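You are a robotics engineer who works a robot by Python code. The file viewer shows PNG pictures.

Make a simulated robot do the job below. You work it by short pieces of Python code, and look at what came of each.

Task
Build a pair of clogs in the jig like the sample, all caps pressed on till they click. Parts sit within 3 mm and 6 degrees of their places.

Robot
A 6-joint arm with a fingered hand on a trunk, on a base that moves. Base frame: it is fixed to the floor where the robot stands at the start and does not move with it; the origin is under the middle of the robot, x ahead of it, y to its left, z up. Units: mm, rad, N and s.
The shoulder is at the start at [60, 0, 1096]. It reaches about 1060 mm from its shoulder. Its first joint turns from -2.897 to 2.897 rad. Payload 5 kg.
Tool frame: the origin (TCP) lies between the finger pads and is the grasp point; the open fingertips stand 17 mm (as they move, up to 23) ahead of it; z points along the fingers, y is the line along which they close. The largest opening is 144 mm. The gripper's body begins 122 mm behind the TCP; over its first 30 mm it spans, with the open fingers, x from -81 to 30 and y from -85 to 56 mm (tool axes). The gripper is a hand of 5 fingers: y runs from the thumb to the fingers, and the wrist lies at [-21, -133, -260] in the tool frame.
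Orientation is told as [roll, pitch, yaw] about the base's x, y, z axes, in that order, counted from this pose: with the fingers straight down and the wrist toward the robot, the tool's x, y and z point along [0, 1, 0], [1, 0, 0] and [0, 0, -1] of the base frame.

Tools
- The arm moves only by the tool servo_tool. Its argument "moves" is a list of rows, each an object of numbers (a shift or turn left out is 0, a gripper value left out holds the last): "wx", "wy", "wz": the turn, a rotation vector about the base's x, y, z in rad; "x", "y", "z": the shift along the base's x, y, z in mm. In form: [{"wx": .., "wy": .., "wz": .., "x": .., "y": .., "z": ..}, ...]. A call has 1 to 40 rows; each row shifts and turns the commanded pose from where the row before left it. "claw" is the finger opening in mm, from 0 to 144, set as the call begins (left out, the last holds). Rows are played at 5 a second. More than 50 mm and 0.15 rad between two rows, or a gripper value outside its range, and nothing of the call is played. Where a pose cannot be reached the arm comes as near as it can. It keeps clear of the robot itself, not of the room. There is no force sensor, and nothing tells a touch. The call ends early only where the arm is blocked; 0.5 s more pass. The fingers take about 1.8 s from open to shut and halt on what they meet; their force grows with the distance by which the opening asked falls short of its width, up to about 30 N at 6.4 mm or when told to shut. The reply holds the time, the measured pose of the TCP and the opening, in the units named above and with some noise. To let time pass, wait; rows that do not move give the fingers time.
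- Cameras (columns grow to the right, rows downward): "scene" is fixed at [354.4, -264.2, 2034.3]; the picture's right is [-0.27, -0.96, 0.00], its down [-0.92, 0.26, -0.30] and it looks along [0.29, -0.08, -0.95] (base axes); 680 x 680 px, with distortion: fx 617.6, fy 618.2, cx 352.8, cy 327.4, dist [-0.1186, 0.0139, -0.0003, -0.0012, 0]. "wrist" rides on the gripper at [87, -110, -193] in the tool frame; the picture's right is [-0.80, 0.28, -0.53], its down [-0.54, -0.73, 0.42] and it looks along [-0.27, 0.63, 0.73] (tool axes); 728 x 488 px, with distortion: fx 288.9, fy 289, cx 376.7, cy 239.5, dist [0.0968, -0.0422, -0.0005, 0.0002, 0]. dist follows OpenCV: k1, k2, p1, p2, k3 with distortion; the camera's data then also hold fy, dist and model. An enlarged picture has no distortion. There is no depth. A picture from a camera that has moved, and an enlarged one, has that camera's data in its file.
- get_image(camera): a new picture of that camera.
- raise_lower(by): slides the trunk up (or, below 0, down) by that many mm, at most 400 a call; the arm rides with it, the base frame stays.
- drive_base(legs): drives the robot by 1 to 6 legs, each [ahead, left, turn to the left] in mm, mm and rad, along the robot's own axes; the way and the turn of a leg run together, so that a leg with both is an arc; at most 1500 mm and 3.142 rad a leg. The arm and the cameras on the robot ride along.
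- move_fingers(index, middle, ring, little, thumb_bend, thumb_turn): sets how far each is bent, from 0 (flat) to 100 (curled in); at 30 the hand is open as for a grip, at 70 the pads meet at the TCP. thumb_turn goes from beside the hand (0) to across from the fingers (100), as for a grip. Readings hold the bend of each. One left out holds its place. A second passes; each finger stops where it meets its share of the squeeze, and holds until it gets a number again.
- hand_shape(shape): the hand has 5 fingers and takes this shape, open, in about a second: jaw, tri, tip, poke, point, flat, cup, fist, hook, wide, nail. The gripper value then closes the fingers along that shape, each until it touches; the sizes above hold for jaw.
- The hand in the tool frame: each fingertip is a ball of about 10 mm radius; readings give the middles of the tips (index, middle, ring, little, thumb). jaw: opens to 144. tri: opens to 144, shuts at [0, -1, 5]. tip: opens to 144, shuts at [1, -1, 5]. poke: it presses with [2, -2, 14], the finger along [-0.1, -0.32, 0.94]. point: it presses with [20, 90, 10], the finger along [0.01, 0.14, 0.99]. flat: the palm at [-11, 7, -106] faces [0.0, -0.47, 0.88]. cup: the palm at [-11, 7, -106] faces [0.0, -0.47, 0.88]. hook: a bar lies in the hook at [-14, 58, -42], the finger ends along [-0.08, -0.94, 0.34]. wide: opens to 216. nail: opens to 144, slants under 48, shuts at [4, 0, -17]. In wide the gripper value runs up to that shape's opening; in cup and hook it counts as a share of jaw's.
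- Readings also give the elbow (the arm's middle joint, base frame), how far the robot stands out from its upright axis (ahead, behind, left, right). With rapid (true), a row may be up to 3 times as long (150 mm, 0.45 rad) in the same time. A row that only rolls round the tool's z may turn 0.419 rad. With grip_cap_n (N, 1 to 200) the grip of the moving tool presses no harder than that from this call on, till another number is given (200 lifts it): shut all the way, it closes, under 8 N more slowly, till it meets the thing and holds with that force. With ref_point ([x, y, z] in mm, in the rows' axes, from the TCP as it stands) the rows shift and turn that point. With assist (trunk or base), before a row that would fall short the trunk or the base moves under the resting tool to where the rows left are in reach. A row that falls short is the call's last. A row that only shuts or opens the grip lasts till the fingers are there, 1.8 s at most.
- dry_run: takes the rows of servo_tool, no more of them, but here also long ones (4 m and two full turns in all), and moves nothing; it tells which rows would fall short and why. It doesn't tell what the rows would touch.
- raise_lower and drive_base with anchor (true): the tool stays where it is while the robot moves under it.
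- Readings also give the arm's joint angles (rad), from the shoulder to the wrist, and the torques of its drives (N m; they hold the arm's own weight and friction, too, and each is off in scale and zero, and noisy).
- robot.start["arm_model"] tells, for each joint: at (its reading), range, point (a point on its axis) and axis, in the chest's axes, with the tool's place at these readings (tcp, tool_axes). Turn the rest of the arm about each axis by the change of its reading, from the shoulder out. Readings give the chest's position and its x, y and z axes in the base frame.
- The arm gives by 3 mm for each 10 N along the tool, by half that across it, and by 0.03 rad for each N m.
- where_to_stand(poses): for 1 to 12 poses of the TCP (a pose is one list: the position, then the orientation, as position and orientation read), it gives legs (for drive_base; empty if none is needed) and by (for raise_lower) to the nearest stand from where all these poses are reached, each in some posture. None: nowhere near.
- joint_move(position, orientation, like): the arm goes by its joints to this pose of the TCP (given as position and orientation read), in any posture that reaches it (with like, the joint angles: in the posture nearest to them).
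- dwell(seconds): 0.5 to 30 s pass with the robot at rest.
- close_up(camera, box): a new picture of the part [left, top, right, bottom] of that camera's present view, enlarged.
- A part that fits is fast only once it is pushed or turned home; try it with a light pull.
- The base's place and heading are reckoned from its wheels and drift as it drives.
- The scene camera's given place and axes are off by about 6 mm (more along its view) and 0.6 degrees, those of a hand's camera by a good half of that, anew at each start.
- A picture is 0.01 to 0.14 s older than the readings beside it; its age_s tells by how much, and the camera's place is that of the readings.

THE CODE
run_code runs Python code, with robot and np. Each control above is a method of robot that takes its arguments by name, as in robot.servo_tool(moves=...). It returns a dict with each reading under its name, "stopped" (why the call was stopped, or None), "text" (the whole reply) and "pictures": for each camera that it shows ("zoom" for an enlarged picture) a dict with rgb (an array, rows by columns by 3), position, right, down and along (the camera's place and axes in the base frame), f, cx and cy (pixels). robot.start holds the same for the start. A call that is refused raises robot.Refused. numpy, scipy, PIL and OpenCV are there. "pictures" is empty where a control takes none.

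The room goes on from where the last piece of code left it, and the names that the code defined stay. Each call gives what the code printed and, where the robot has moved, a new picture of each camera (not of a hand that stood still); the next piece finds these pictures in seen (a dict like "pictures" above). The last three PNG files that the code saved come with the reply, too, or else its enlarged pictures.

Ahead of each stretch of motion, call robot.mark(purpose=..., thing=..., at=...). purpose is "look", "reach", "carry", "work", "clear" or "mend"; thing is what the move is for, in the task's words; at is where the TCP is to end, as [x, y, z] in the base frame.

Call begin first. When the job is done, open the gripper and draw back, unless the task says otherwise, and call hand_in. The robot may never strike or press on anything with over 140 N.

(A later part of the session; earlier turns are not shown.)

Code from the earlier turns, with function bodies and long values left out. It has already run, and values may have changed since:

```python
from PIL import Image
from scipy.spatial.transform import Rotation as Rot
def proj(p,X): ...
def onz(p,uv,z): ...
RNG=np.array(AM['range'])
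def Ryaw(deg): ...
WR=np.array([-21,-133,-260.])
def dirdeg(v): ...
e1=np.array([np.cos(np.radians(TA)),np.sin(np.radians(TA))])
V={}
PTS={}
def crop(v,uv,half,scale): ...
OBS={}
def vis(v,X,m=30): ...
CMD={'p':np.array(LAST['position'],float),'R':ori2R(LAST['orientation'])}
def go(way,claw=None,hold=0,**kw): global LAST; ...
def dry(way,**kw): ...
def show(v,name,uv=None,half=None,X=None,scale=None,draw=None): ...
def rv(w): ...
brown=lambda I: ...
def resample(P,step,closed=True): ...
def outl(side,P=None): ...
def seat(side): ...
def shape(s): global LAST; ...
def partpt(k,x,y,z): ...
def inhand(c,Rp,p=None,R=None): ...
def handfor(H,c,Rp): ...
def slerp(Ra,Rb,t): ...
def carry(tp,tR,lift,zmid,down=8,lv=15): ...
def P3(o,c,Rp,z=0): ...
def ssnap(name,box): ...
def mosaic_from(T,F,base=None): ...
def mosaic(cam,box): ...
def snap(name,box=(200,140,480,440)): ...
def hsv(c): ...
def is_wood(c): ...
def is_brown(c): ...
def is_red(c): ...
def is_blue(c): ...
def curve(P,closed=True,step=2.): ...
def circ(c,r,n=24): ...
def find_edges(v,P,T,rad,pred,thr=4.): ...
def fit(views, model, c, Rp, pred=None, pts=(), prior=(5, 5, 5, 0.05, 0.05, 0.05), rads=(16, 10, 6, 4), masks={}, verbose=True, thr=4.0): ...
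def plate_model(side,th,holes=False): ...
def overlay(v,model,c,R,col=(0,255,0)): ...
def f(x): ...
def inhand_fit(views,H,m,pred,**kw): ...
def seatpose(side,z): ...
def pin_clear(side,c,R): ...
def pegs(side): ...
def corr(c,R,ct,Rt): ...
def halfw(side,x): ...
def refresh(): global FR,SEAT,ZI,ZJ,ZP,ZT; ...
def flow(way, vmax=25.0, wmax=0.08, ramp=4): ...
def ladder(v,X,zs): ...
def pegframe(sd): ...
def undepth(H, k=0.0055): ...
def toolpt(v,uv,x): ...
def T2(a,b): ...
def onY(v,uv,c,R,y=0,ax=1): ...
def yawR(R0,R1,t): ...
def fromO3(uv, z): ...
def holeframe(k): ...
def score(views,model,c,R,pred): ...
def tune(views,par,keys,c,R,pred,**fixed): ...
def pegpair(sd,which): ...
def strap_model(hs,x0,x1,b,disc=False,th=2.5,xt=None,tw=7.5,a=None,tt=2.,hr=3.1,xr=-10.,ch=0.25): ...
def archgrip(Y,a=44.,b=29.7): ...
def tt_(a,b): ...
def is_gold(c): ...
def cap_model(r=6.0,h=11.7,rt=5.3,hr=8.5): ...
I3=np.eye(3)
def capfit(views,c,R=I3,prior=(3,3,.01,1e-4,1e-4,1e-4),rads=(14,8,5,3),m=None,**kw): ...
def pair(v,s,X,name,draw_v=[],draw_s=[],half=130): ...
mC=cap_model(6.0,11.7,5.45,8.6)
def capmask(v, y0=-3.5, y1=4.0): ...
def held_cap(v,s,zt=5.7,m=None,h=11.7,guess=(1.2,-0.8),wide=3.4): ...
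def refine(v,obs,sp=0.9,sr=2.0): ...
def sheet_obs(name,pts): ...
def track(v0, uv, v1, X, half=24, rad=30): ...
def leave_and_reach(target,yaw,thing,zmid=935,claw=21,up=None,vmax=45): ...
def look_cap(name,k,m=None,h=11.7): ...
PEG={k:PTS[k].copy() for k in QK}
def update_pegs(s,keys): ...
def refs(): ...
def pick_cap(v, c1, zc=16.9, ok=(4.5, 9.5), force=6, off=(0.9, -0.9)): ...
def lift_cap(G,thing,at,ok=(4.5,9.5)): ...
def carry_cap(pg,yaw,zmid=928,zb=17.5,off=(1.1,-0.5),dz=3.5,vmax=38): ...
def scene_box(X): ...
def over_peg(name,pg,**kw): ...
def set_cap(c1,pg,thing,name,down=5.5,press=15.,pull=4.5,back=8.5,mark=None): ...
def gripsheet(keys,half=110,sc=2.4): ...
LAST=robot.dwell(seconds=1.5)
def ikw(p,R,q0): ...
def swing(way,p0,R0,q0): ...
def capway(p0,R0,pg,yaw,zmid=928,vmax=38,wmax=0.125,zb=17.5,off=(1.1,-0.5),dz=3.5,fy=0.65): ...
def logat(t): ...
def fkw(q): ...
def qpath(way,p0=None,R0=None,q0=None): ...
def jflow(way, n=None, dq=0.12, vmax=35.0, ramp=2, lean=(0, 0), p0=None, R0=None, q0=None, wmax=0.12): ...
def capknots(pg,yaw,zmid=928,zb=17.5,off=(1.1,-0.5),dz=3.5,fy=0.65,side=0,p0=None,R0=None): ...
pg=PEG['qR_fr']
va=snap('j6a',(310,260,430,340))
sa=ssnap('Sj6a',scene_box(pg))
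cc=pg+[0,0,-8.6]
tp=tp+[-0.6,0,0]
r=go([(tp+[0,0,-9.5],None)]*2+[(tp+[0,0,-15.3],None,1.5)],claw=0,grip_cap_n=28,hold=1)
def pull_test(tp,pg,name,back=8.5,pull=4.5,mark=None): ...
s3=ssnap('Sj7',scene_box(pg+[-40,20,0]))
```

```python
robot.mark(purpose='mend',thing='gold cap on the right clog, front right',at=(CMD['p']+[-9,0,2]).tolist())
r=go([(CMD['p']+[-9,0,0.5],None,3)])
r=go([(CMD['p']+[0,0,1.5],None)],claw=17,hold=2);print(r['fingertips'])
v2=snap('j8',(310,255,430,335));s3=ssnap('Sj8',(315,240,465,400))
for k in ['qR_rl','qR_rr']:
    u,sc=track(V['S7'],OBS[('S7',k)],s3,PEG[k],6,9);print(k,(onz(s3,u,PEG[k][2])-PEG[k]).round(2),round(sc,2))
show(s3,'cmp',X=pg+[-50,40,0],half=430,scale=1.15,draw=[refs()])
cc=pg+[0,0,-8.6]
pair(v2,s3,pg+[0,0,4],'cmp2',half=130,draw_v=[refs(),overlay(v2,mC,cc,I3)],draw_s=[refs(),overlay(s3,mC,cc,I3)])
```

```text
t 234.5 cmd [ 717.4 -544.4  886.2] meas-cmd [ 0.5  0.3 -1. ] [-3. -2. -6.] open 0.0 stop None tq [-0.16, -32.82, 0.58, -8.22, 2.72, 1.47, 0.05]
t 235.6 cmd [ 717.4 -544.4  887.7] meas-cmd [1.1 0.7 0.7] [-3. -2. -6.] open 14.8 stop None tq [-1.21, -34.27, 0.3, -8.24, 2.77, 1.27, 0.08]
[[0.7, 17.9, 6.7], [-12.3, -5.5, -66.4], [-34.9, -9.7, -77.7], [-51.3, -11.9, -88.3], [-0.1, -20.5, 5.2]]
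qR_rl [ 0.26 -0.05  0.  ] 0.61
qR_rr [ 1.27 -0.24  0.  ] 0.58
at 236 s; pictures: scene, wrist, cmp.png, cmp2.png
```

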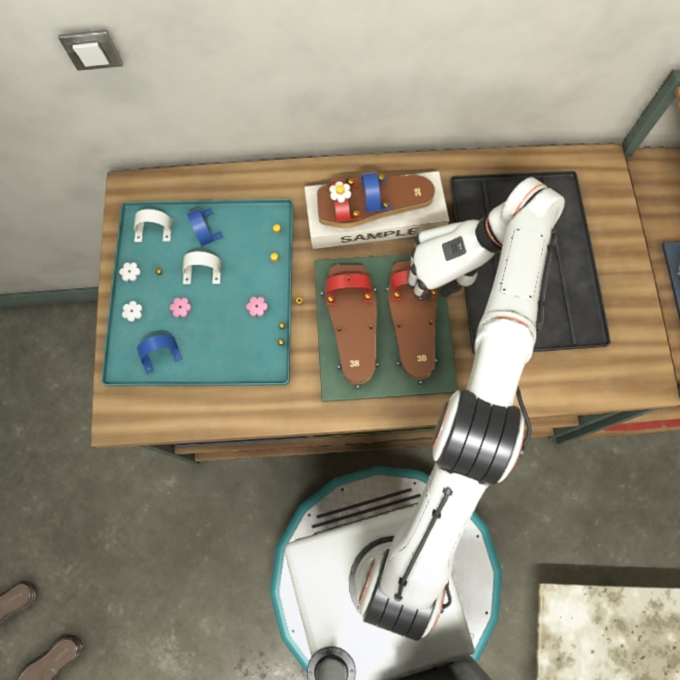

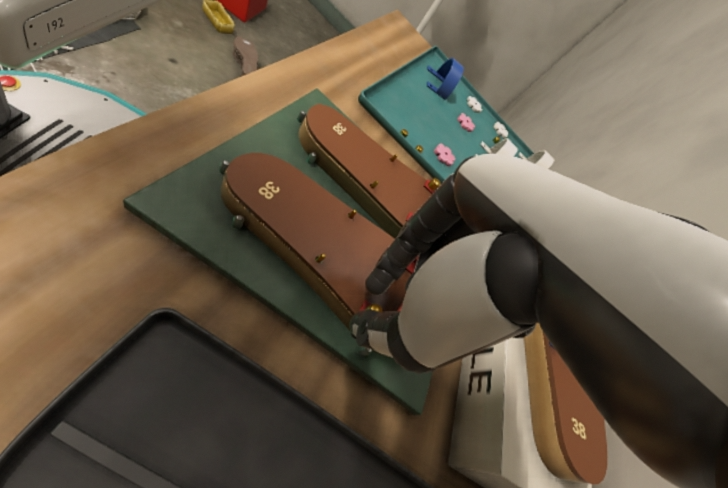

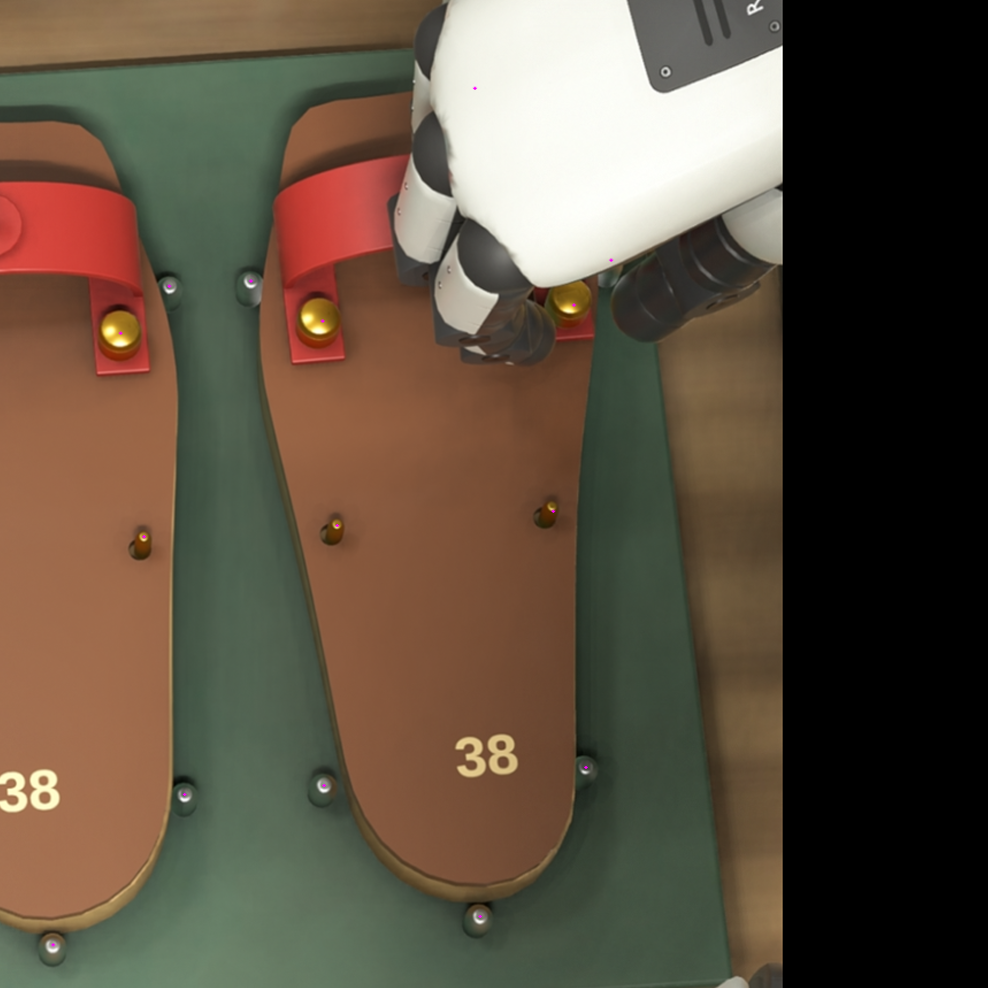

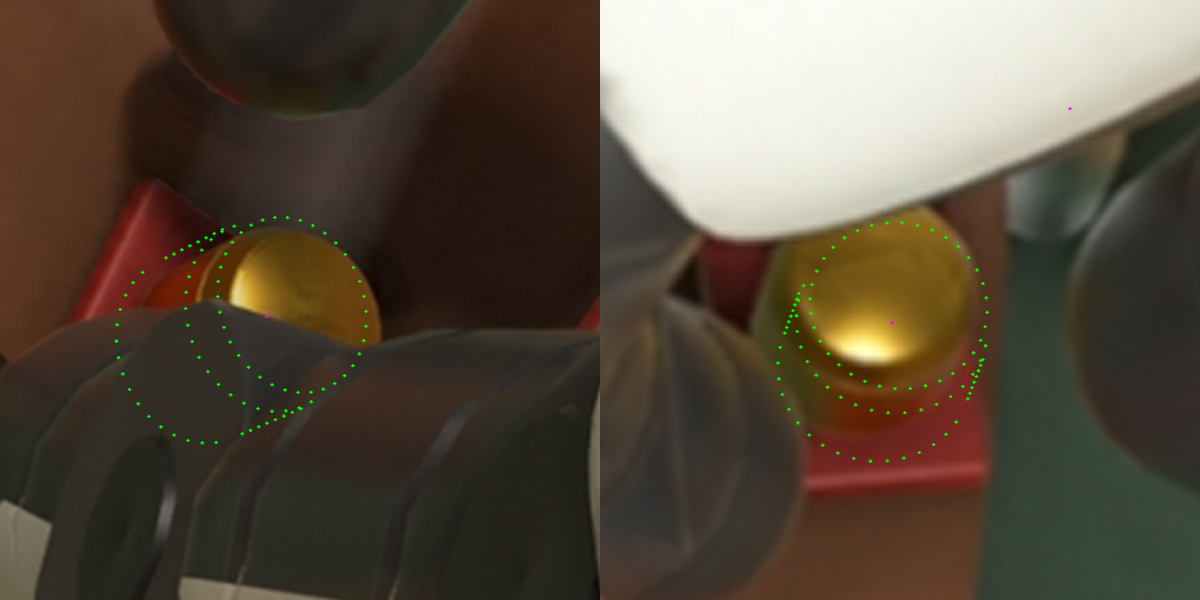

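```python
cf,_=capfit([s3],pg+[1.4,0.6,-8.6],rads=(6,4,4),prior=(1,1,.01,1e-4,1e-4,1e-4));print(cf-pg)
cl,_=capfit([s3],PEG['qR_fl']+[0.3,0.6,-8.6],rads=(6,4,4),prior=(1,1,.01,1e-4,1e-4,1e-4));print(cl-PEG['qR_fl'])
update_pegs(s3,['qR_rl','qR_rr'])
PEG['qR_fr']=cf+[0,0,8.6];PEG['qR_fl']=cl+[0,0,8.6];pg=PEG['qR_fr']
print(np.linalg.norm(PEG['qR_fr']-PEG['qR_rr']),np.linalg.norm(PTS['qR_fr']-PTS['qR_rr']),np.linalg.norm(PEG['qR_fl']-PEG['qR_rl']),np.linalg.norm(PTS['qR_fl']-PTS['qR_rl']))
T=np.r_[cf[:2]+[0.2,0],881.3]
robot.mark(purpose='work',thing='gold cap on the right clog, front right',at=T.tolist())
r=go([(T+[-2,0,3],None,6),(T,None,3)])
r=go([],claw=0,grip_cap_n=6,hold=3);print(r['fingertips'])
va=snap('j9a',(310,260,430,340));sa=ssnap('Sj9',scene_box(pg))
pair(va,sa,pg+[0,0,4],'cmp2',half=130,draw_v=[refs(),overlay(va,mC,cf,I3)],draw_s=[refs(),overlay(sa,mC,cf,I3)])
```

```text
fit [ 729.14 -544.08  863.77] rpy [-0.  0.  0.] n [79] inl 0.61 sd [0.11 0.1  0.01] [0.01 0.01 0.01]
[ 2.03  0.6  -8.6 ]
fit [ 742.61 -470.93  863.79] rpy [ 0. -0.  0.] n [75] inl 0.72 sd [0.09 0.09 0.01] [0.01 0.01 0.01]
[ 0.7   0.81 -8.6 ]
qR_rl moved [ 0.26 -0.05] score 0.61
qR_rr moved [ 1.27 -0.24] score 0.58
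65.97323186488065 64.41092552353363 63.357347430209245 63.15338011735975
t 236.7 cmd [ 729.3 -544.1  881.3] meas-cmd [ 1.1  1.3 -0.2] [-1.  0. -6.] open 14.9 stop None tq [-1.93, -34.06, 0.33, -8.55, 2.92, 1.34, 0.15]
t 238.2 cmd [ 729.3 -544.1  881.3] meas-cmd [1.3 1.3 1. ] [-1. -2. -6.] open 4.3 stop None tq [-1.07, -33.24, -0.16, -8.54, 2.13, 1.3, 0.02]
[[0.9, 11.7, 5.9], [-11.7, -5.2, -77.7], [-35.2, -8.7, -88.6], [-51.0, -9.2, -96.9], [0.0, -15.2, 4.2]]
at 238 s; pictures: scene, wrist, cmp2.png
```

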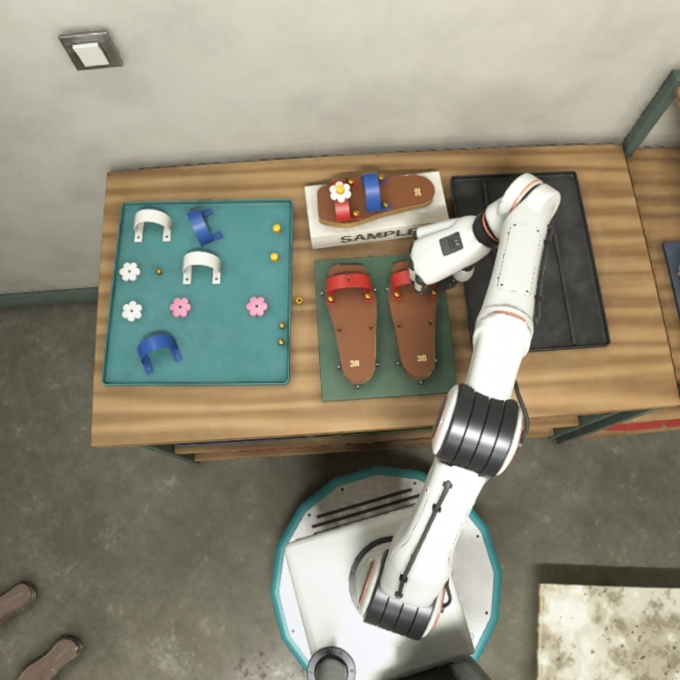

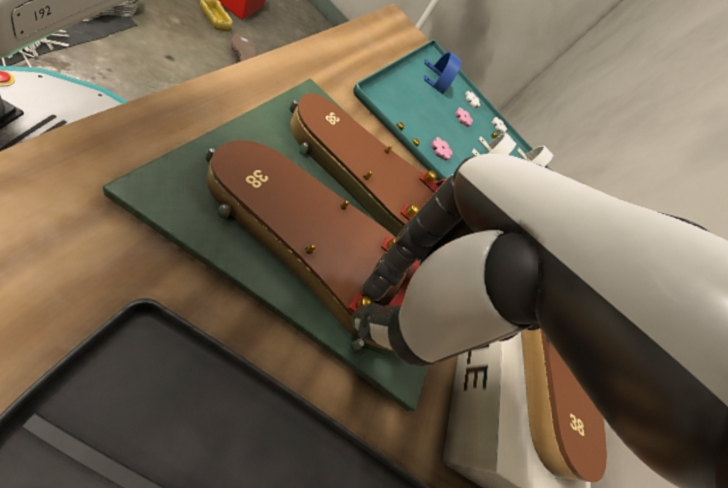

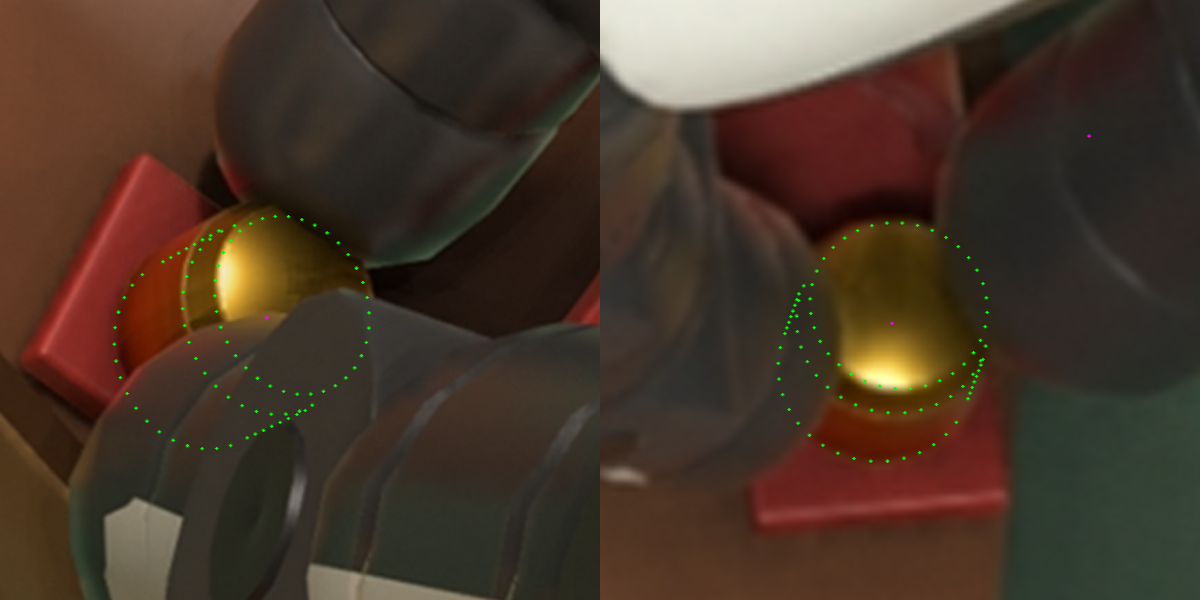

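```python
PEG['qR_rr']=PEG['qR_rr']+[1.27,-0.24,0]
r=go([(T+[0,0,4.6],None,1.4)]);print(r['fingertips'])
vb=snap('j9b',(310,260,430,340))
X=pg+[0,0,-7.5]-10*np.r_[e1,0]
def pullcmp(va,vb,X,pg):
    ua=proj(va,X)[0];ub,sc=track(va,ua,vb,X,45,25);print('tracked',sc)
    d=proj(va,pg)[0]-ua
    a=crop(va,ua+d,110,2.5);b=crop(vb,ub+d,110,2.5)
    for im in (a,b):
        for x in range(25,550,50): im[::6,x]=(0,255,255)
    Image.fromarray(np.hstack([a,b])).save('cmp.png')
pullcmp(va,vb,X,pg)
```

```text
t 239.5 cmd [ 729.3 -544.1  885.9] meas-cmd [0.4 1.3 1.2] [-3. -2. -6.] open 3.8 stop None tq [-0.8, -31.89, 0.33, -8.33, 2.02, 1.21, 0.0]
[[2.2, 9.8, 6.3], [-12.1, -3.2, -83.4], [-34.8, -7.2, -91.9], [-52.9, -7.8, -99.5], [-0.1, -12.0, 3.1]]
tracked 0.9478034973144531
at 240 s; pictures: scene, wrist, cmp.png
```

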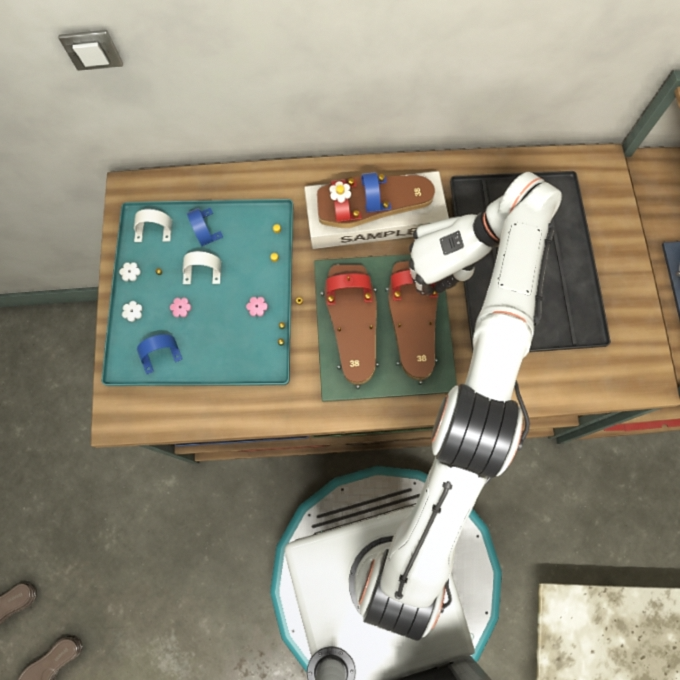

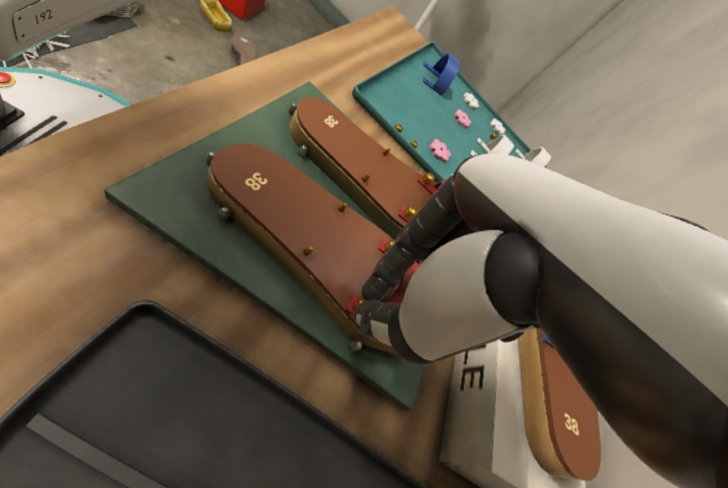

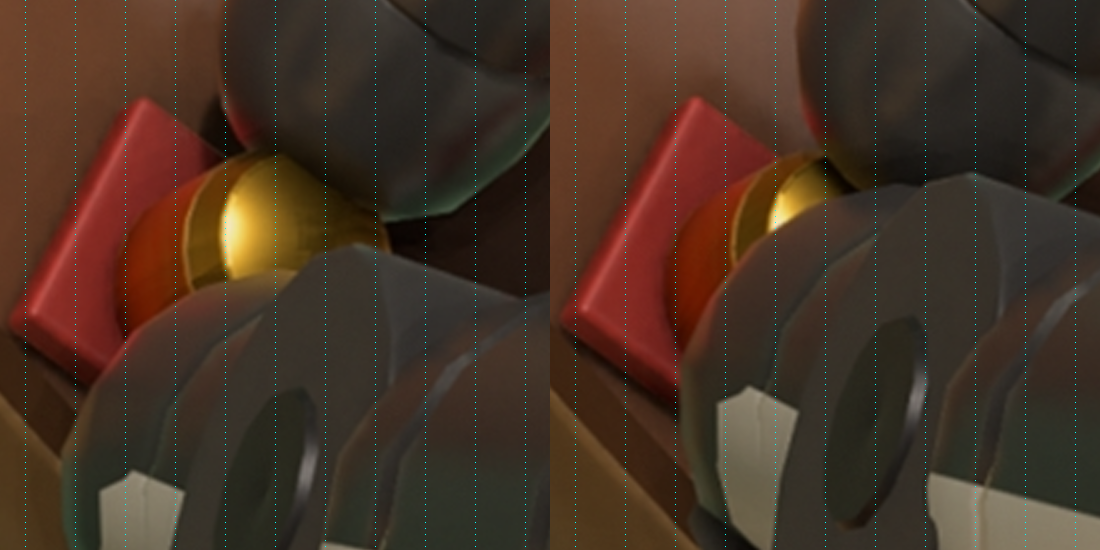

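```python
cB,RB=holeframe('bN');print(cB,dirdeg(RB[:,0]),np.linalg.norm(PTS['bN_l']-PTS['bN_r']))
sb=ssnap('Sbl',(125,195,235,385))
vs_=[k for k in V if vis(V[k],cB+RB@[25,0,45],20) and vis(V[k],cB+RB@[0,-31,0],20)];print(vs_)
pB=dict(x0=13.5,x1=40.5,b=45.5,th=3.0,tw=8.0,a=40.0,tt=2.,hr=3.35,xr=-10.0)
mB=strap_model(31.33,**pB)
ims=[]
for k in ['bl2','Sbl']:
    v_=V[k];h=430 if k=='bl2' else 170
    ims.append(show(v_,None,X=cB+RB@[20,0,20],half=h,scale=320/h,draw=[overlay(v_,mB,cB,RB)])[:638,:638])
Image.fromarray(np.hstack(ims)).save('cmp.png')
```

```text
[742.72  20.98 827.49] 8.706558275617141 62.80495402051208
['S0', 'f1', 'bl2', 'Sbl']
at 240 s; pictures: cmp.png
```

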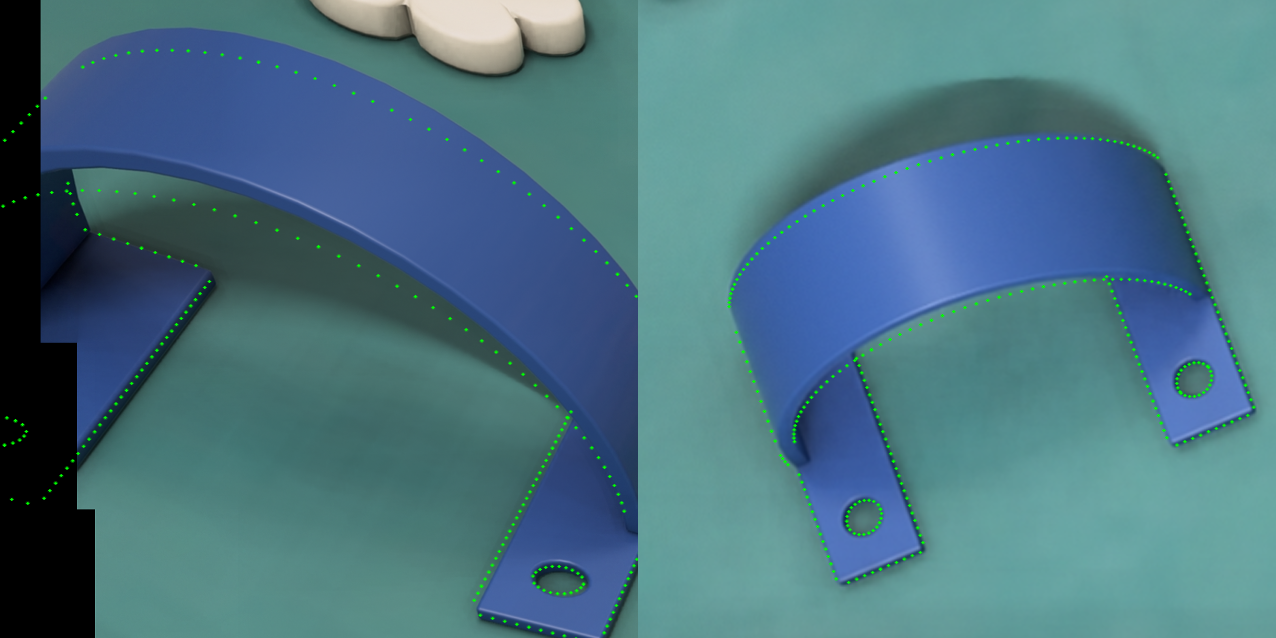

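```python
pB=dict(hs=31.33,x0=13.5,x1=40.5,b=49.5,th=3.0,tw=8.0,a=39.8,tt=2.,hr=3.35,xr=-10.0)
vw=[V['bl2'],V['Sbl'],V['f1']]
c_,R_=cB,RB
for it in range(2):
    pB=tune(vw,pB,['b','a','x0','x1','th'],c_,R_,is_blue)
    mB=strap_model(**pB)
    c_,R_=fit([V['Sbl']],mB,c_,R_,is_blue,prior=(2,2,.01,1e-4,1e-4,.03),rads=(8,6,4))
cB,RB=c_,R_
cF,RF=holeframe('bF');cF,RF=fit([V['Sbl']],mB,cF,RF,is_blue,prior=(2,2,.01,1e-4,1e-4,.03),rads=(8,6,4))
ims=[]
for k,c_,R_ in [('bl2',cB,RB),('Sbl',cB,RB),('f1',cB,RB),('Sbl',cF,RF)]:
    v_=V[k];h=430 if k!='Sbl' else 170
    ims.append(show(v_,None,X=c_+R_@[20,0,20],half=h,scale=270/h,draw=[overlay(v_,mB,c_,R_)])[:538,:538])
Image.fromarray(np.vstack([np.hstack(ims[:2]),np.hstack(ims[2:])])).save('cmp.png')
```

```text
{'hs': 31.33, 'x0': 13.75, 'x1': 40.75, 'b': 49.5, 'th': 3.0, 'tw': 8.0, 'a': 39.3, 'tt': 2.0, 'hr': 3.35, 'xr': -10.0} 0.47990251673700113
fit [742.7   20.74 827.49] rpy [-0.    0.    9.21] n [290] inl 0.73 sd [0.06 0.05 0.01] [0.01 0.01 0.13]
{'hs': 31.33, 'x0': 13.5, 'x1': 40.75, 'b': 49.75, 'th': 3.0, 'tw': 8.0, 'a': 39.3, 'tt': 2.0, 'hr': 3.35, 'xr': -10.0} 0.5226509873064424
fit [742.55  20.78 827.49] rpy [-0.    0.    8.83] n [291] inl 0.84 sd [0.05 0.05 0.01] [0.01 0.01 0.13]
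fit [1019.42 -138.94  827.49] rpy [-0.   -0.   99.69] n [206] inl 0.79 sd [0.06 0.06 0.01] [0.01 0.01 0.12]
at 240 s; pictures: cmp.png
```

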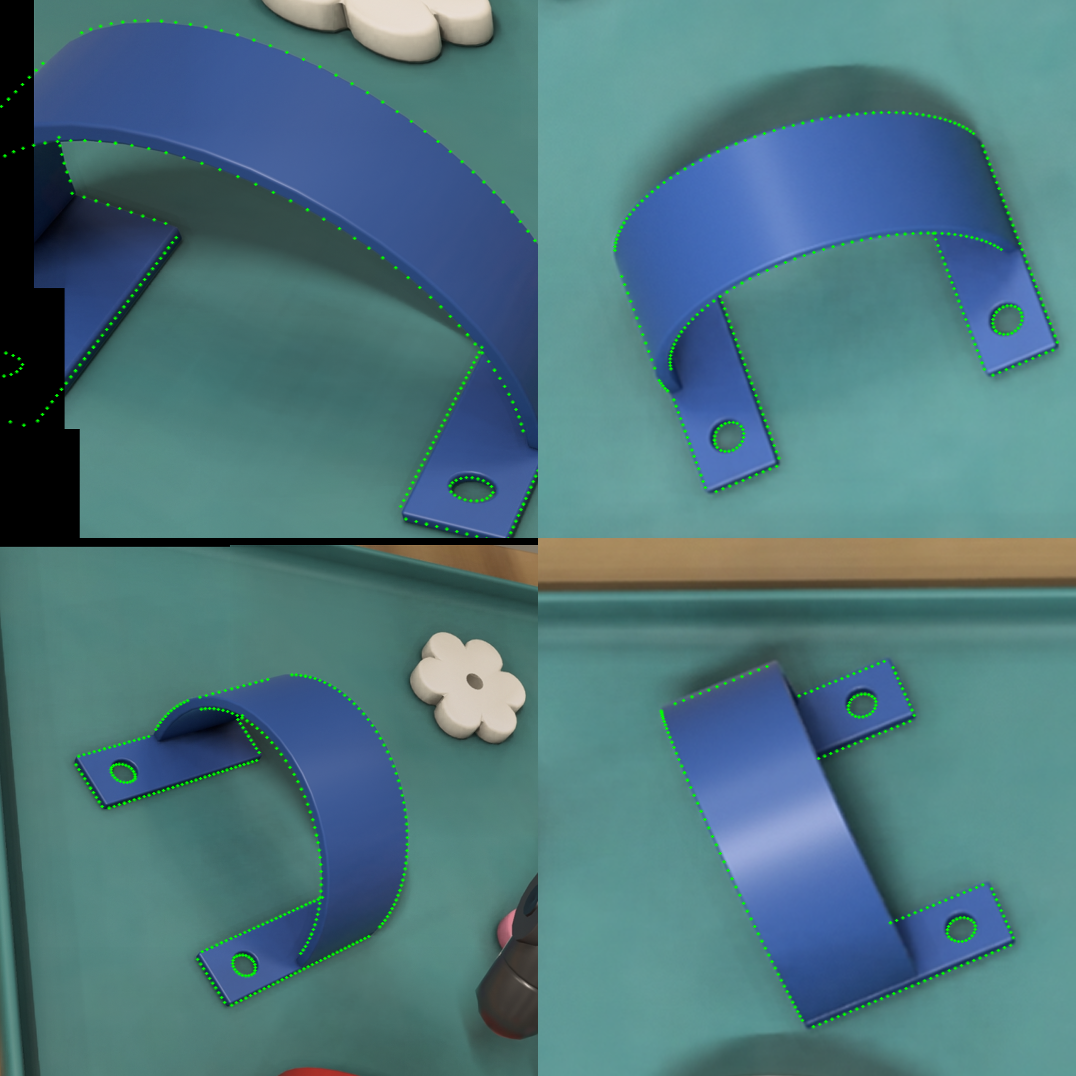

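```python
def archH(phi,deep=1.2,X=27.1,a=39.3,b=49.75):
    # hand pose in the strap frame for a pinch across the arch where its normal leans phi to the strap's left
    s_,c_=np.sin(np.radians(phi)),np.cos(np.radians(phi));d=np.hypot(a*s_,b*c_)
    P=np.array([X+0.6,a*a*s_/d,b*b*c_/d])+deep*np.array([0,s_,c_]);Rh=rv([-np.radians(phi),0,0])@Ryaw(0)
    return P,Rh
def rearpose(sd):
    l,r_=PEG['q%s_rl'%sd],PEG['q%s_rr'%sd];return (l+r_)/2,rv([0,0,np.radians(dirdeg(l-r_)-90)])
for sd in 'LR': c_,R_=rearpose(sd);print(sd,c_,dirdeg(R_[:,0]),np.linalg.norm(PEG['q%s_rl'%sd]-PEG['q%s_rr'%sd]))
def solve(p,R,seeds):
    out=[ikw(p,R,q) for q in seeds];out=[o for o in out if o[1]<0.5] or out
    return out[0][0].round(2),round(out[0][1],1)
qn=np.array(LAST['joint angles'])
seeds=[qn,np.array([-0.3,0.3,0,1.8,-0.9,0.6,1.1]),np.array([0,0.6,0,1.2,0.5,1.4,-2.])]
for phi in (0,15,20,25,30,35,40):
    P,Rh=archH(phi);p,R=cF+RF@P,RF@Rh
    print('far',phi,'wrist',np.linalg.norm(p+R@WR-[213,-315,986]).round(0),solve(p,R,seeds),solve(p+[0,0,30],R,seeds)[1])
    for sd in 'LR':
        c_,R_=rearpose(sd);print('   ',sd,solve(c_-[0,0,7.5]+R_@P,R_@Rh,seeds[1:]))
for phi in (-15,0,15):
    P,Rh=archH(phi);print('near',phi,solve(cB+RB@P,RB@Rh,seeds[1:]))
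    for sd in 'LR':
        c_,R_=rearpose(sd);print('   ',sd,solve(c_-[0,0,7.5]+R_@P,R_@Rh,seeds[1:]))
print(RNG)
```

```text
L [ 697.91 -371.9   872.39] -10.978975568926925 62.99661542876199
R [ 674.89 -488.81  872.4 ] -10.475265140038276 63.02510104717903
far 0 wrist 862.0 (array([-0.07,  1.27,  0.  ,  0.21,  0.1 ,  1.79, -2.18]), np.float64(53.1)) 56.6
    L (array([ 0.17, -0.1 ,  0.  ,  2.18, -0.17,  0.48, -0.06]), np.float64(0.0))
    R (array([ 0.47, -0.06,  0.  ,  2.14,  0.25,  0.54, -0.72]), np.float64(0.0))
far 15 wrist 786.0 (array([-0.07,  1.27,  0.  ,  0.21,  0.13,  1.75, -2.29]), np.float64(9.8)) 13.3
    L (array([-0.03, -0.06,  0.  ,  2.16, -0.86,  0.64,  0.49]), np.float64(0.0))
    R (array([ 0.28, -0.09,  0.  ,  2.18, -0.51,  0.46,  0.02]), np.float64(0.0))
far 20 wrist 761.0 (array([-0.07,  1.12,  0.  ,  0.5 ,  0.24,  1.57, -2.36]), np.float64(0.0)) 0.0
    L (array([-0.09, -0.04,  0.  ,  2.15, -1.02,  0.72,  0.58]), np.float64(0.0))
    R (array([ 0.22, -0.09,  0.  ,  2.2 , -0.78,  0.5 ,  0.25]), np.float64(0.0))
far 25 wrist 735.0 (array([-0.06,  0.96,  0.  ,  0.8 ,  0.38,  1.36, -2.44]), np.float64(0.0)) 0.0
    L (array([-0.15, -0.01,  0.  ,  2.13, -1.16,  0.81,  0.64]), np.float64(0.0))
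    R (array([ 0.15, -0.08,  0.  ,  2.21, -1.02,  0.57,  0.43]), np.float64(0.0))
far 30 wrist 710.0 (array([-0.06,  0.86,  0.  ,  0.99,  0.51,  1.21, -2.54]), np.float64(0.0)) 0.0
    L (array([-0.2 ,  0.03,  0.  ,  2.12, -1.27,  0.91,  0.68]), np.float64(0.0))
    R (array([ 0.09, -0.06,  0.  ,  2.21, -1.21,  0.65,  0.55]), np.float64(0.0))
far 35 wrist 685.0 (array([-0.06,  0.79,  0.  ,  1.15,  0.65,  1.08, -2.67]), np.float64(0.0)) 0.0
    L (array([-0.25,  0.07,  0.  ,  2.11, -1.37,  1.  ,  0.69]), np.float64(0.0))
    R (array([ 0.03, -0.03,  0.  ,  2.22, -1.36,  0.74,  0.64]), np.float64(0.0))
far 40 wrist 662.0 (array([-0.05,  0.73,  0.  ,  1.28,  0.8 ,  0.99, -2.82]), np.float64(0.0)) 0.0
    L (array([-0.3 ,  0.12,  0.  ,  2.09, -1.45,  1.1 ,  0.7 ]), np.float64(0.0))
    R (array([-0.03,  0.  ,  0.  ,  2.22, -1.49,  0.84,  0.7 ]), np.float64(0.0))
near -15 (array([-0.46,  0.26,  0.  ,  1.9 , -0.04,  0.34,  0.28]), np.float64(0.0))
    L (array([ 0.36, -0.06,  0.  ,  2.19,  0.55,  0.57, -0.75]), np.float64(0.0))
    R (array([ 0.65,  0.04,  0.  ,  2.08,  0.61,  0.78, -1.13]), np.float64(0.0))
near 0 (array([-0.6 ,  0.31,  0.  ,  1.79, -0.71,  0.6 ,  0.71]), np.float64(0.0))
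    L (array([ 0.17, -0.1 ,  0.  ,  2.18, -0.17,  0.48, -0.06]), np.float64(0.0))
    R (array([ 0.47, -0.06,  0.  ,  2.14,  0.25,  0.54, -0.72]), np.float64(0.0))
near 15 (array([-0.72,  0.41,  0.  ,  1.65, -1.03,  0.91,  0.75]), np.float64(0.0))
    L (array([-0.03, -0.06,  0.  ,  2.16, -0.86,  0.64,  0.49]), np.float64(0.0))
    R (array([ 0.28, -0.09,  0.  ,  2.18, -0.51,  0.46,  0.02]), np.float64(0.0))
[[-2.86  2.86]
 [-1.47  2.06]
 [ 0.    0.  ]
 [ 0.03  2.57]
 [-2.86  2.86]
 [-2.86  2.86]
 [-3.    3.  ]]
at 240 s; pictures: none, as the robot has not moved
```

```python
P,Rh=archH(25);gp,gR=cF+RF@P,RF@Rh
hov=gp-gR[:,2]*28
p0,R0=CMD['p'].copy(),CMD['R'].copy()
up=p0+[-4,6,50]
kn=[(np.array([790,-380,952.]),slerp(R0,gR,0.25)),(np.array([885,-215,945.]),slerp(R0,gR,0.75)),(hov+[-22,-12,14],gR),(hov,gR,18)]
print(dry([(up,None)]+kn+[(gp,None)],vmax=150,wmax=0.45))
robot.mark(purpose='clear',thing='gold cap on the right clog, front right',at=up.tolist())
go([],claw=21,hold=1);go([(up,None,17)])
robot.mark(purpose='reach',thing='far blue strap',at=gp.tolist())
shape('tri')
way=flow(kn,vmax=45,wmax=0.12,ramp=2)
r=go(way,claw=46,grip_cap_n=9);print(r['fingertips'],r['joint angles'])
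v=snap('m1',(230,190,480,430))
c_,R_=fit([v],mB,cF,RF,is_blue,prior=(3,3,.01,1e-4,1e-4,.02),rads=(20,14,8,5))
print(c_-cF,'view-cmd',v['tp']-v['cp'])
show(v,'cmp',X=cF+RF@[20,0,25],half=520,scale=0.95,draw=[overlay(v,mB,c_,R_)])
```

```text
every row is in reach
fingertips at the last pose, as now bent (base frame): [[1000.0, -103.0, 868.0], [978.0, -120.0, 955.0], [995.0, -121.0, 973.0], [1008.0, -120.0, 988.0], [1004.0, -125.0, 872.0]]
t 241.0 cmd [ 729.3 -544.1  885.9] meas-cmd [ 0.7  0.1 -0.3] [-3.  0. -6.] open 23.2 stop None tq [-1.62, -34.77, 0.19, -8.45, 2.76, 1.47, 0.03]
t 242.2 cmd [ 725.3 -538.1  935.9] meas-cmd [0.6 1.2 0.9] [-3. -2. -6.] open 23.2 stop None tq [-2.06, -33.03, -0.27, -8.65, 2.66, 1.48, 0.09]
t 243.1 cmd [ 725.3 -538.1  935.9] meas-cmd [0.5 1.2 0.7] [-1. -2. -6.] open 137.8 stop None tq [-1.12, -33.17, 0.44, -8.98, 2.78, 1.51, 0.04]
[[12.3, 80.7, 5.0], [-13.0, 79.4, 5.9], [-34.8, -10.0, -79.3], [-51.9, -11.9, -87.5], [0.0, -82.7, 3.0]] [30.0, 32.0, 95.0, 96.0, 32.0, 98.0]
t 247.1 cmd [ 989.2 -116.   900.6] meas-cmd [-0.4  0.9  0.5] [ 2.  3. -2.] open 46.0 stop None tq [-1.4, -41.31, 0.2, -9.76, 3.59, 0.51, 0.22]
[[11.6, 32.1, 5.0], [-12.0, 33.0, 4.9], [-36.0, -9.7, -80.0], [-51.9, -11.9, -87.5], [-0.2, -33.8, 4.9]] [-0.065, 0.881, 0.0, 0.867, 0.377, 1.367, -2.436]
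fit [1020.55 -139.46  827.49] rpy [-0.   -0.   99.79] n [208] inl 0.49 sd [0.06 0.06 0.01] [0.01 0.01 0.11]
[ 1.13 -0.52 -0.  ] view-cmd [-0.55 -0.09 -0.47]
at 247 s; pictures: scene, wrist, cmp.png
```

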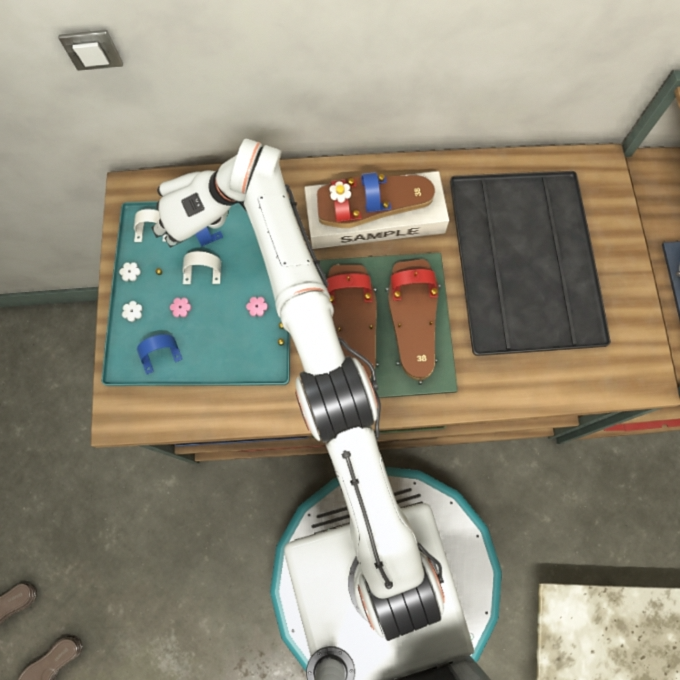

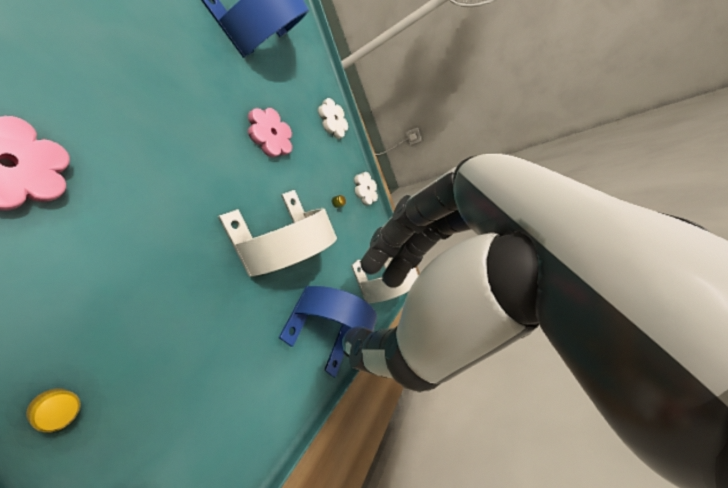

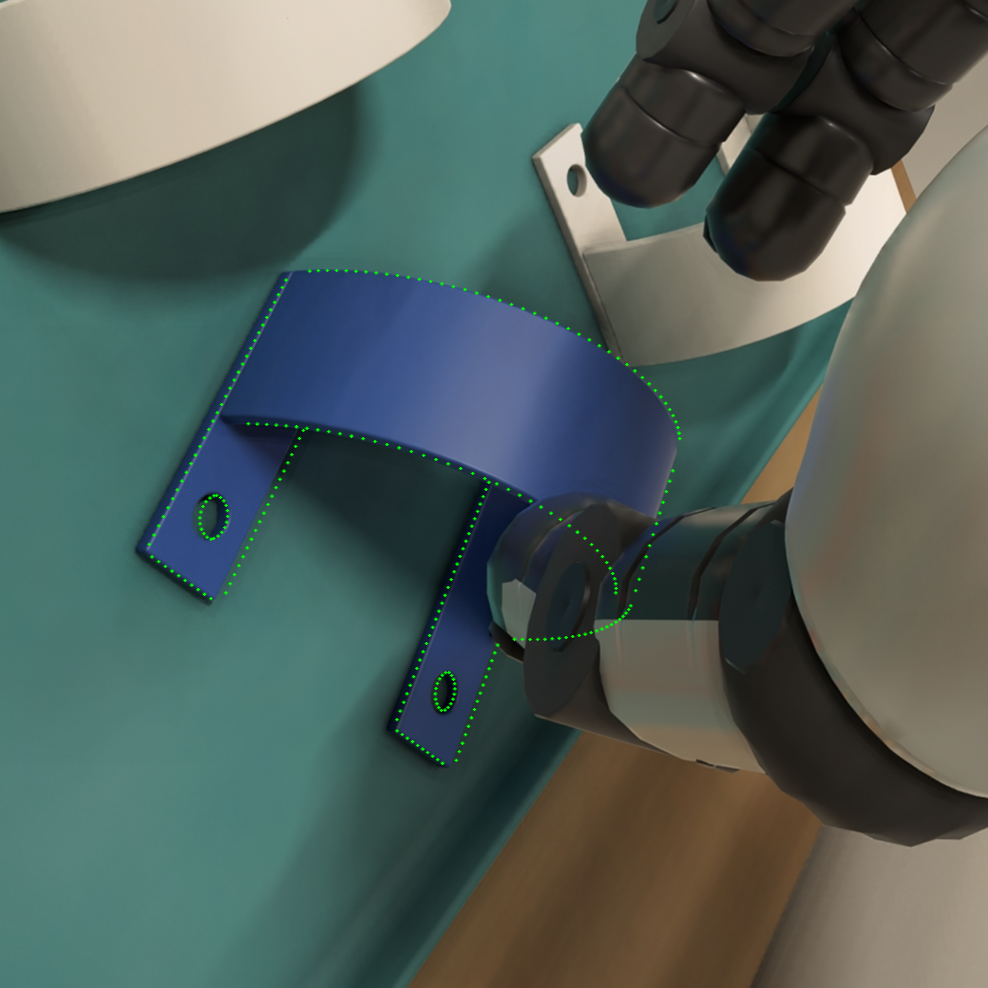

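```python
vy=snap('ye1',(10,375,100,445))
cg=cF+0.45*(c_-cF)
P,Rh=archH(25,deep=0.8);gp,gR=cg+RF@P,RF@Rh
gp=gp-(v['tp']-v['cp'])*0.7
r=go([(gp-gR[:,2]*6,gR,11),(gp,None,3)])
r=go([],claw=0,grip_cap_n=9,hold=4);print(r['fingertips'])
va=snap('m2',(230,190,480,430))
ca,Ra=fit([va],mB,cg,RF,is_blue,prior=(2,2,1,.03,.03,.03),rads=(14,8,5))
cR_,RR_=rearpose('R')
robot.mark(purpose='carry',thing='far blue strap',at=(cR_-[0,0,7.5]+RR_@P).tolist())
r=go([(gp+[0,0,3],None,1.5),(gp+[0,0,11],None,4)]);print(r['fingertips'])
v=snap('m3',(230,190,480,430))
H,c_,R_=inhand_fit([v],inhand(ca,Ra,va['tp'],va['tR']),mB,is_blue,prior=(2,2,2,.06,.06,.04),rads=(16,10,6,4))
show(v,'cmp',X=c_+R_@[20,0,25],half=480,scale=1.0,draw=[overlay(v,mB,c_,R_)])
```

```text
t 248.5 cmd [1001.9 -114.2  875.2] meas-cmd [-0.9  1.  -1. ] [ 1.  4. -2.] open 46.0 stop None tq [-1.33, -42.06, 0.14, -9.42, 3.69, 0.4, 0.16]
t 250.8 cmd [1001.9 -114.2  875.2] meas-cmd [-0.9  1.1 -0.9] [ 2.  3. -2.] open 24.0 stop None tq [-0.74, -41.62, 0.37, -10.08, 3.42, 0.49, 0.29]
[[12.6, 22.3, 5.0], [-12.8, 20.8, 5.8], [-35.0, -8.1, -90.3], [-51.6, -8.2, -99.1], [0.7, -22.2, 3.4]]
fit [1020.34 -140.63  827.79] rpy [ 0.65  1.76 97.22] n [158] inl 0.73 sd [0.32 0.39 0.42] [0.29 0.17 0.25]
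t 252.1 cmd [1001.9 -114.2  886.2] meas-cmd [ 0.2  0.3 -0.4] [ 2.  3. -2.] open 24.0 stop None tq [-0.58, -41.6, 0.76, -10.47, 3.43, 0.53, 0.21]
[[12.6, 22.3, 5.0], [-12.8, 20.8, 5.8], [-36.0, -6.6, -93.3], [-51.9, -8.0, -99.8], [0.7, -22.2, 3.4]]
fit [1018.51 -140.93  839.63] rpy [ 1.7   2.07 96.43] n [144] inl 0.81 sd [0.23 0.2  0.3 ] [0.24 0.16 0.12]
in hand [  8.08 -28.59  46.01] change [ 0.93 -0.9  -1.41] [0.52 1.07 0.62]
at 252 s; pictures: scene, wrist, cmp.png
```

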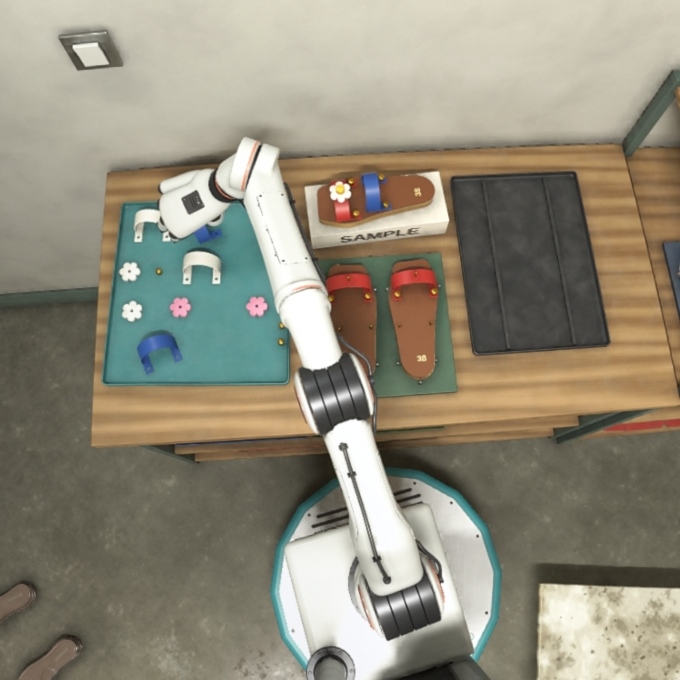

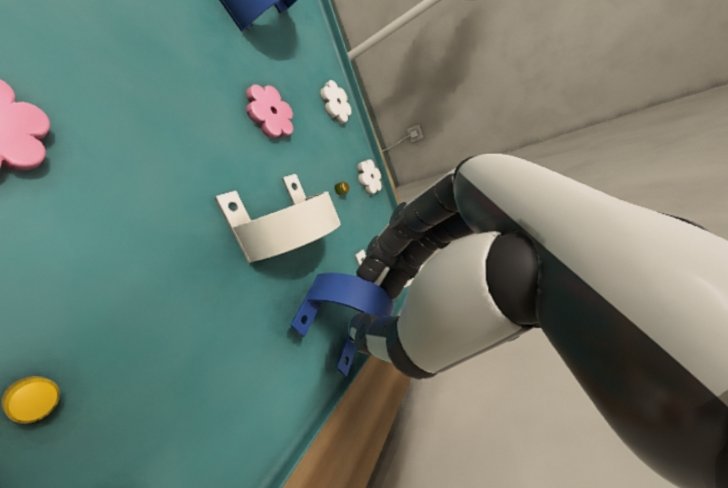

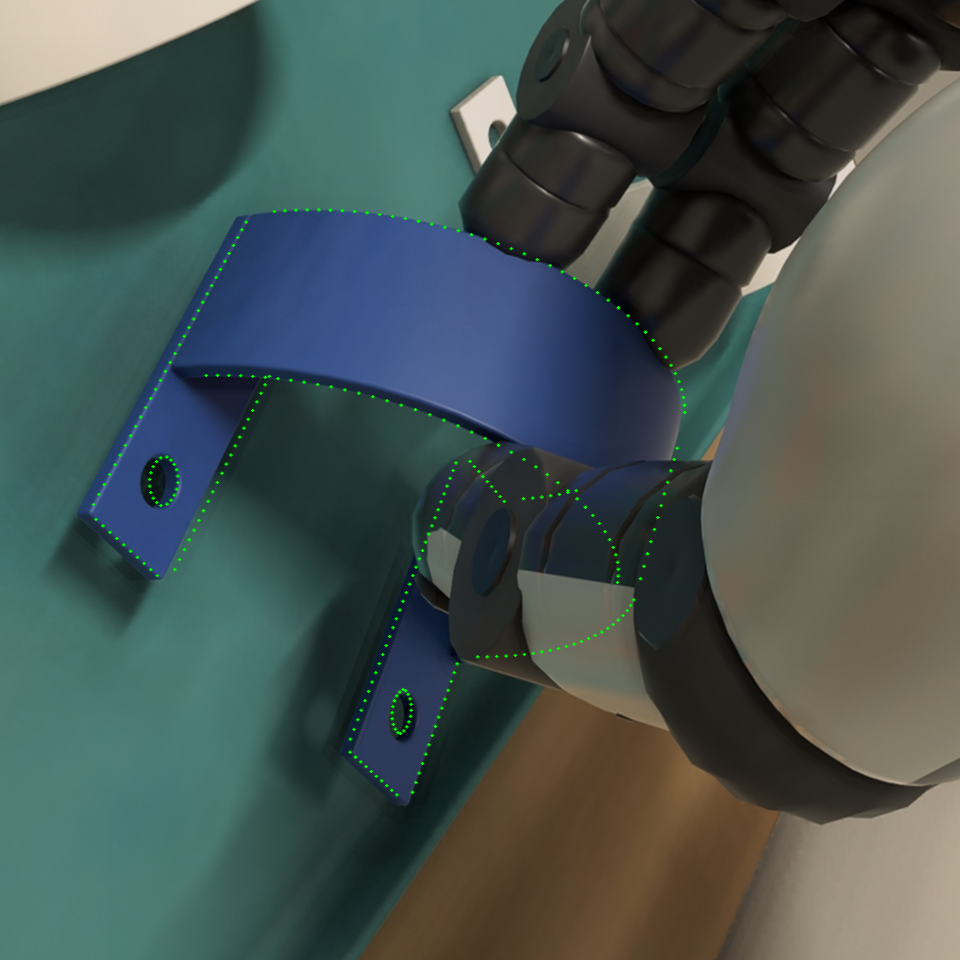

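```python
cR_,RR_=rearpose('R')
tp,tR=handfor(H,cR_+[0,0,7.5],RR_)
p0,R0=CMD['p'].copy(),CMD['R'].copy()
kn=[(p0+[-10,-4,48],None,18),(np.array([850,-200,950.]),slerp(R0,tR,0.45)),(np.array([712,-345,950.]),slerp(R0,tR,0.85)),(tp+[-2,16,16],tR),(tp,tR,10)]
way=jflow(kn,dq=0.125,vmax=36,wmax=0.11)
print(swing(way,p0,R0,LAST['joint angles']),dry(way))
for w in way[::2]:
    c=w[0]+w[1]@H[0];Rs=w[1]@H[1];cor=np.array([c+Rs@[x,y,-2.8] for x in (-10,41) for y in (-39,39)])
    print(w[0].round(0),'low',cor[:,2].min().round(0),'xmax',cor[:,0].max().round(0),'ymin',cor[:,1].min().round(0),Rot.from_matrix(Rs).as_euler('xyz',degrees=True).round(0))
```

```text
(36, array([ 49.,  -6., -45.]), np.float64(0.13)) every row is in reach
fingertips at the last pose, as now bent (base frame): [[726.0, -472.0, 916.0], [722.0, -495.0, 926.0], [694.0, -467.0, 1024.0], [691.0, -478.0, 1038.0], [680.0, -476.0, 921.0]]
[1002. -114.  895.] low 845.0 xmax 1058.0 ymin -155.0 [ 2.  2. 97.]
[ 994. -117.  931.] low 881.0 xmax 1051.0 ymin -158.0 [ 2.  2. 97.]
[ 975. -126.  940.] low 890.0 xmax 1030.0 ymin -165.0 [ 1.  2. 93.]
[ 952. -138.  944.] low 894.0 xmax 1006.0 ymin -180.0 [ 1.  2. 85.]
[ 926. -152.  947.] low 897.0 xmax 980.0 ymin -202.0 [ 1.  2. 75.]
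[ 899. -168.  949.] low 899.0 xmax 953.0 ymin -224.0 [ 1.  2. 66.]
[ 875. -183.  950.] low 900.0 xmax 927.0 ymin -244.0 [ 1.  2. 57.]
[ 855. -197.  950.] low 901.0 xmax 904.0 ymin -260.0 [ 0.  2. 50.]
[ 837. -209.  950.] low 901.0 xmax 885.0 ymin -274.0 [ 0.  2. 44.]
[ 819. -222.  950.] low 901.0 xmax 864.0 ymin -287.0 [ 0.  1. 39.]
[ 801. -235.  950.] low 901.0 xmax 843.0 ymin -301.0 [ 0.  1. 35.]
[ 782. -250.  950.] low 901.0 xmax 821.0 ymin -315.0 [ 0.  1. 30.]
[ 762. -268.  950.] low 901.0 xmax 797.0 ymin -332.0 [ 0.  1. 24.]
[ 738. -293.  950.] low 901.0 xmax 768.0 ymin -355.0 [-0.  1. 17.]
[ 716. -332.  950.] low 901.0 xmax 738.0 ymin -390.0 [-0.  1.  8.]
[ 706. -389.  949.] low 900.0 xmax 722.0 ymin -443.0 [-0.  0. -2.]
[ 701. -457.  943.] low 894.0 xmax 720.0 ymin -513.0 [ -0.   0. -10.]
[ 702. -478.  930.] low 882.0 xmax 721.0 ymin -534.0 [ -0.   0. -10.]
at 252 s; pictures: scene, wrist
```

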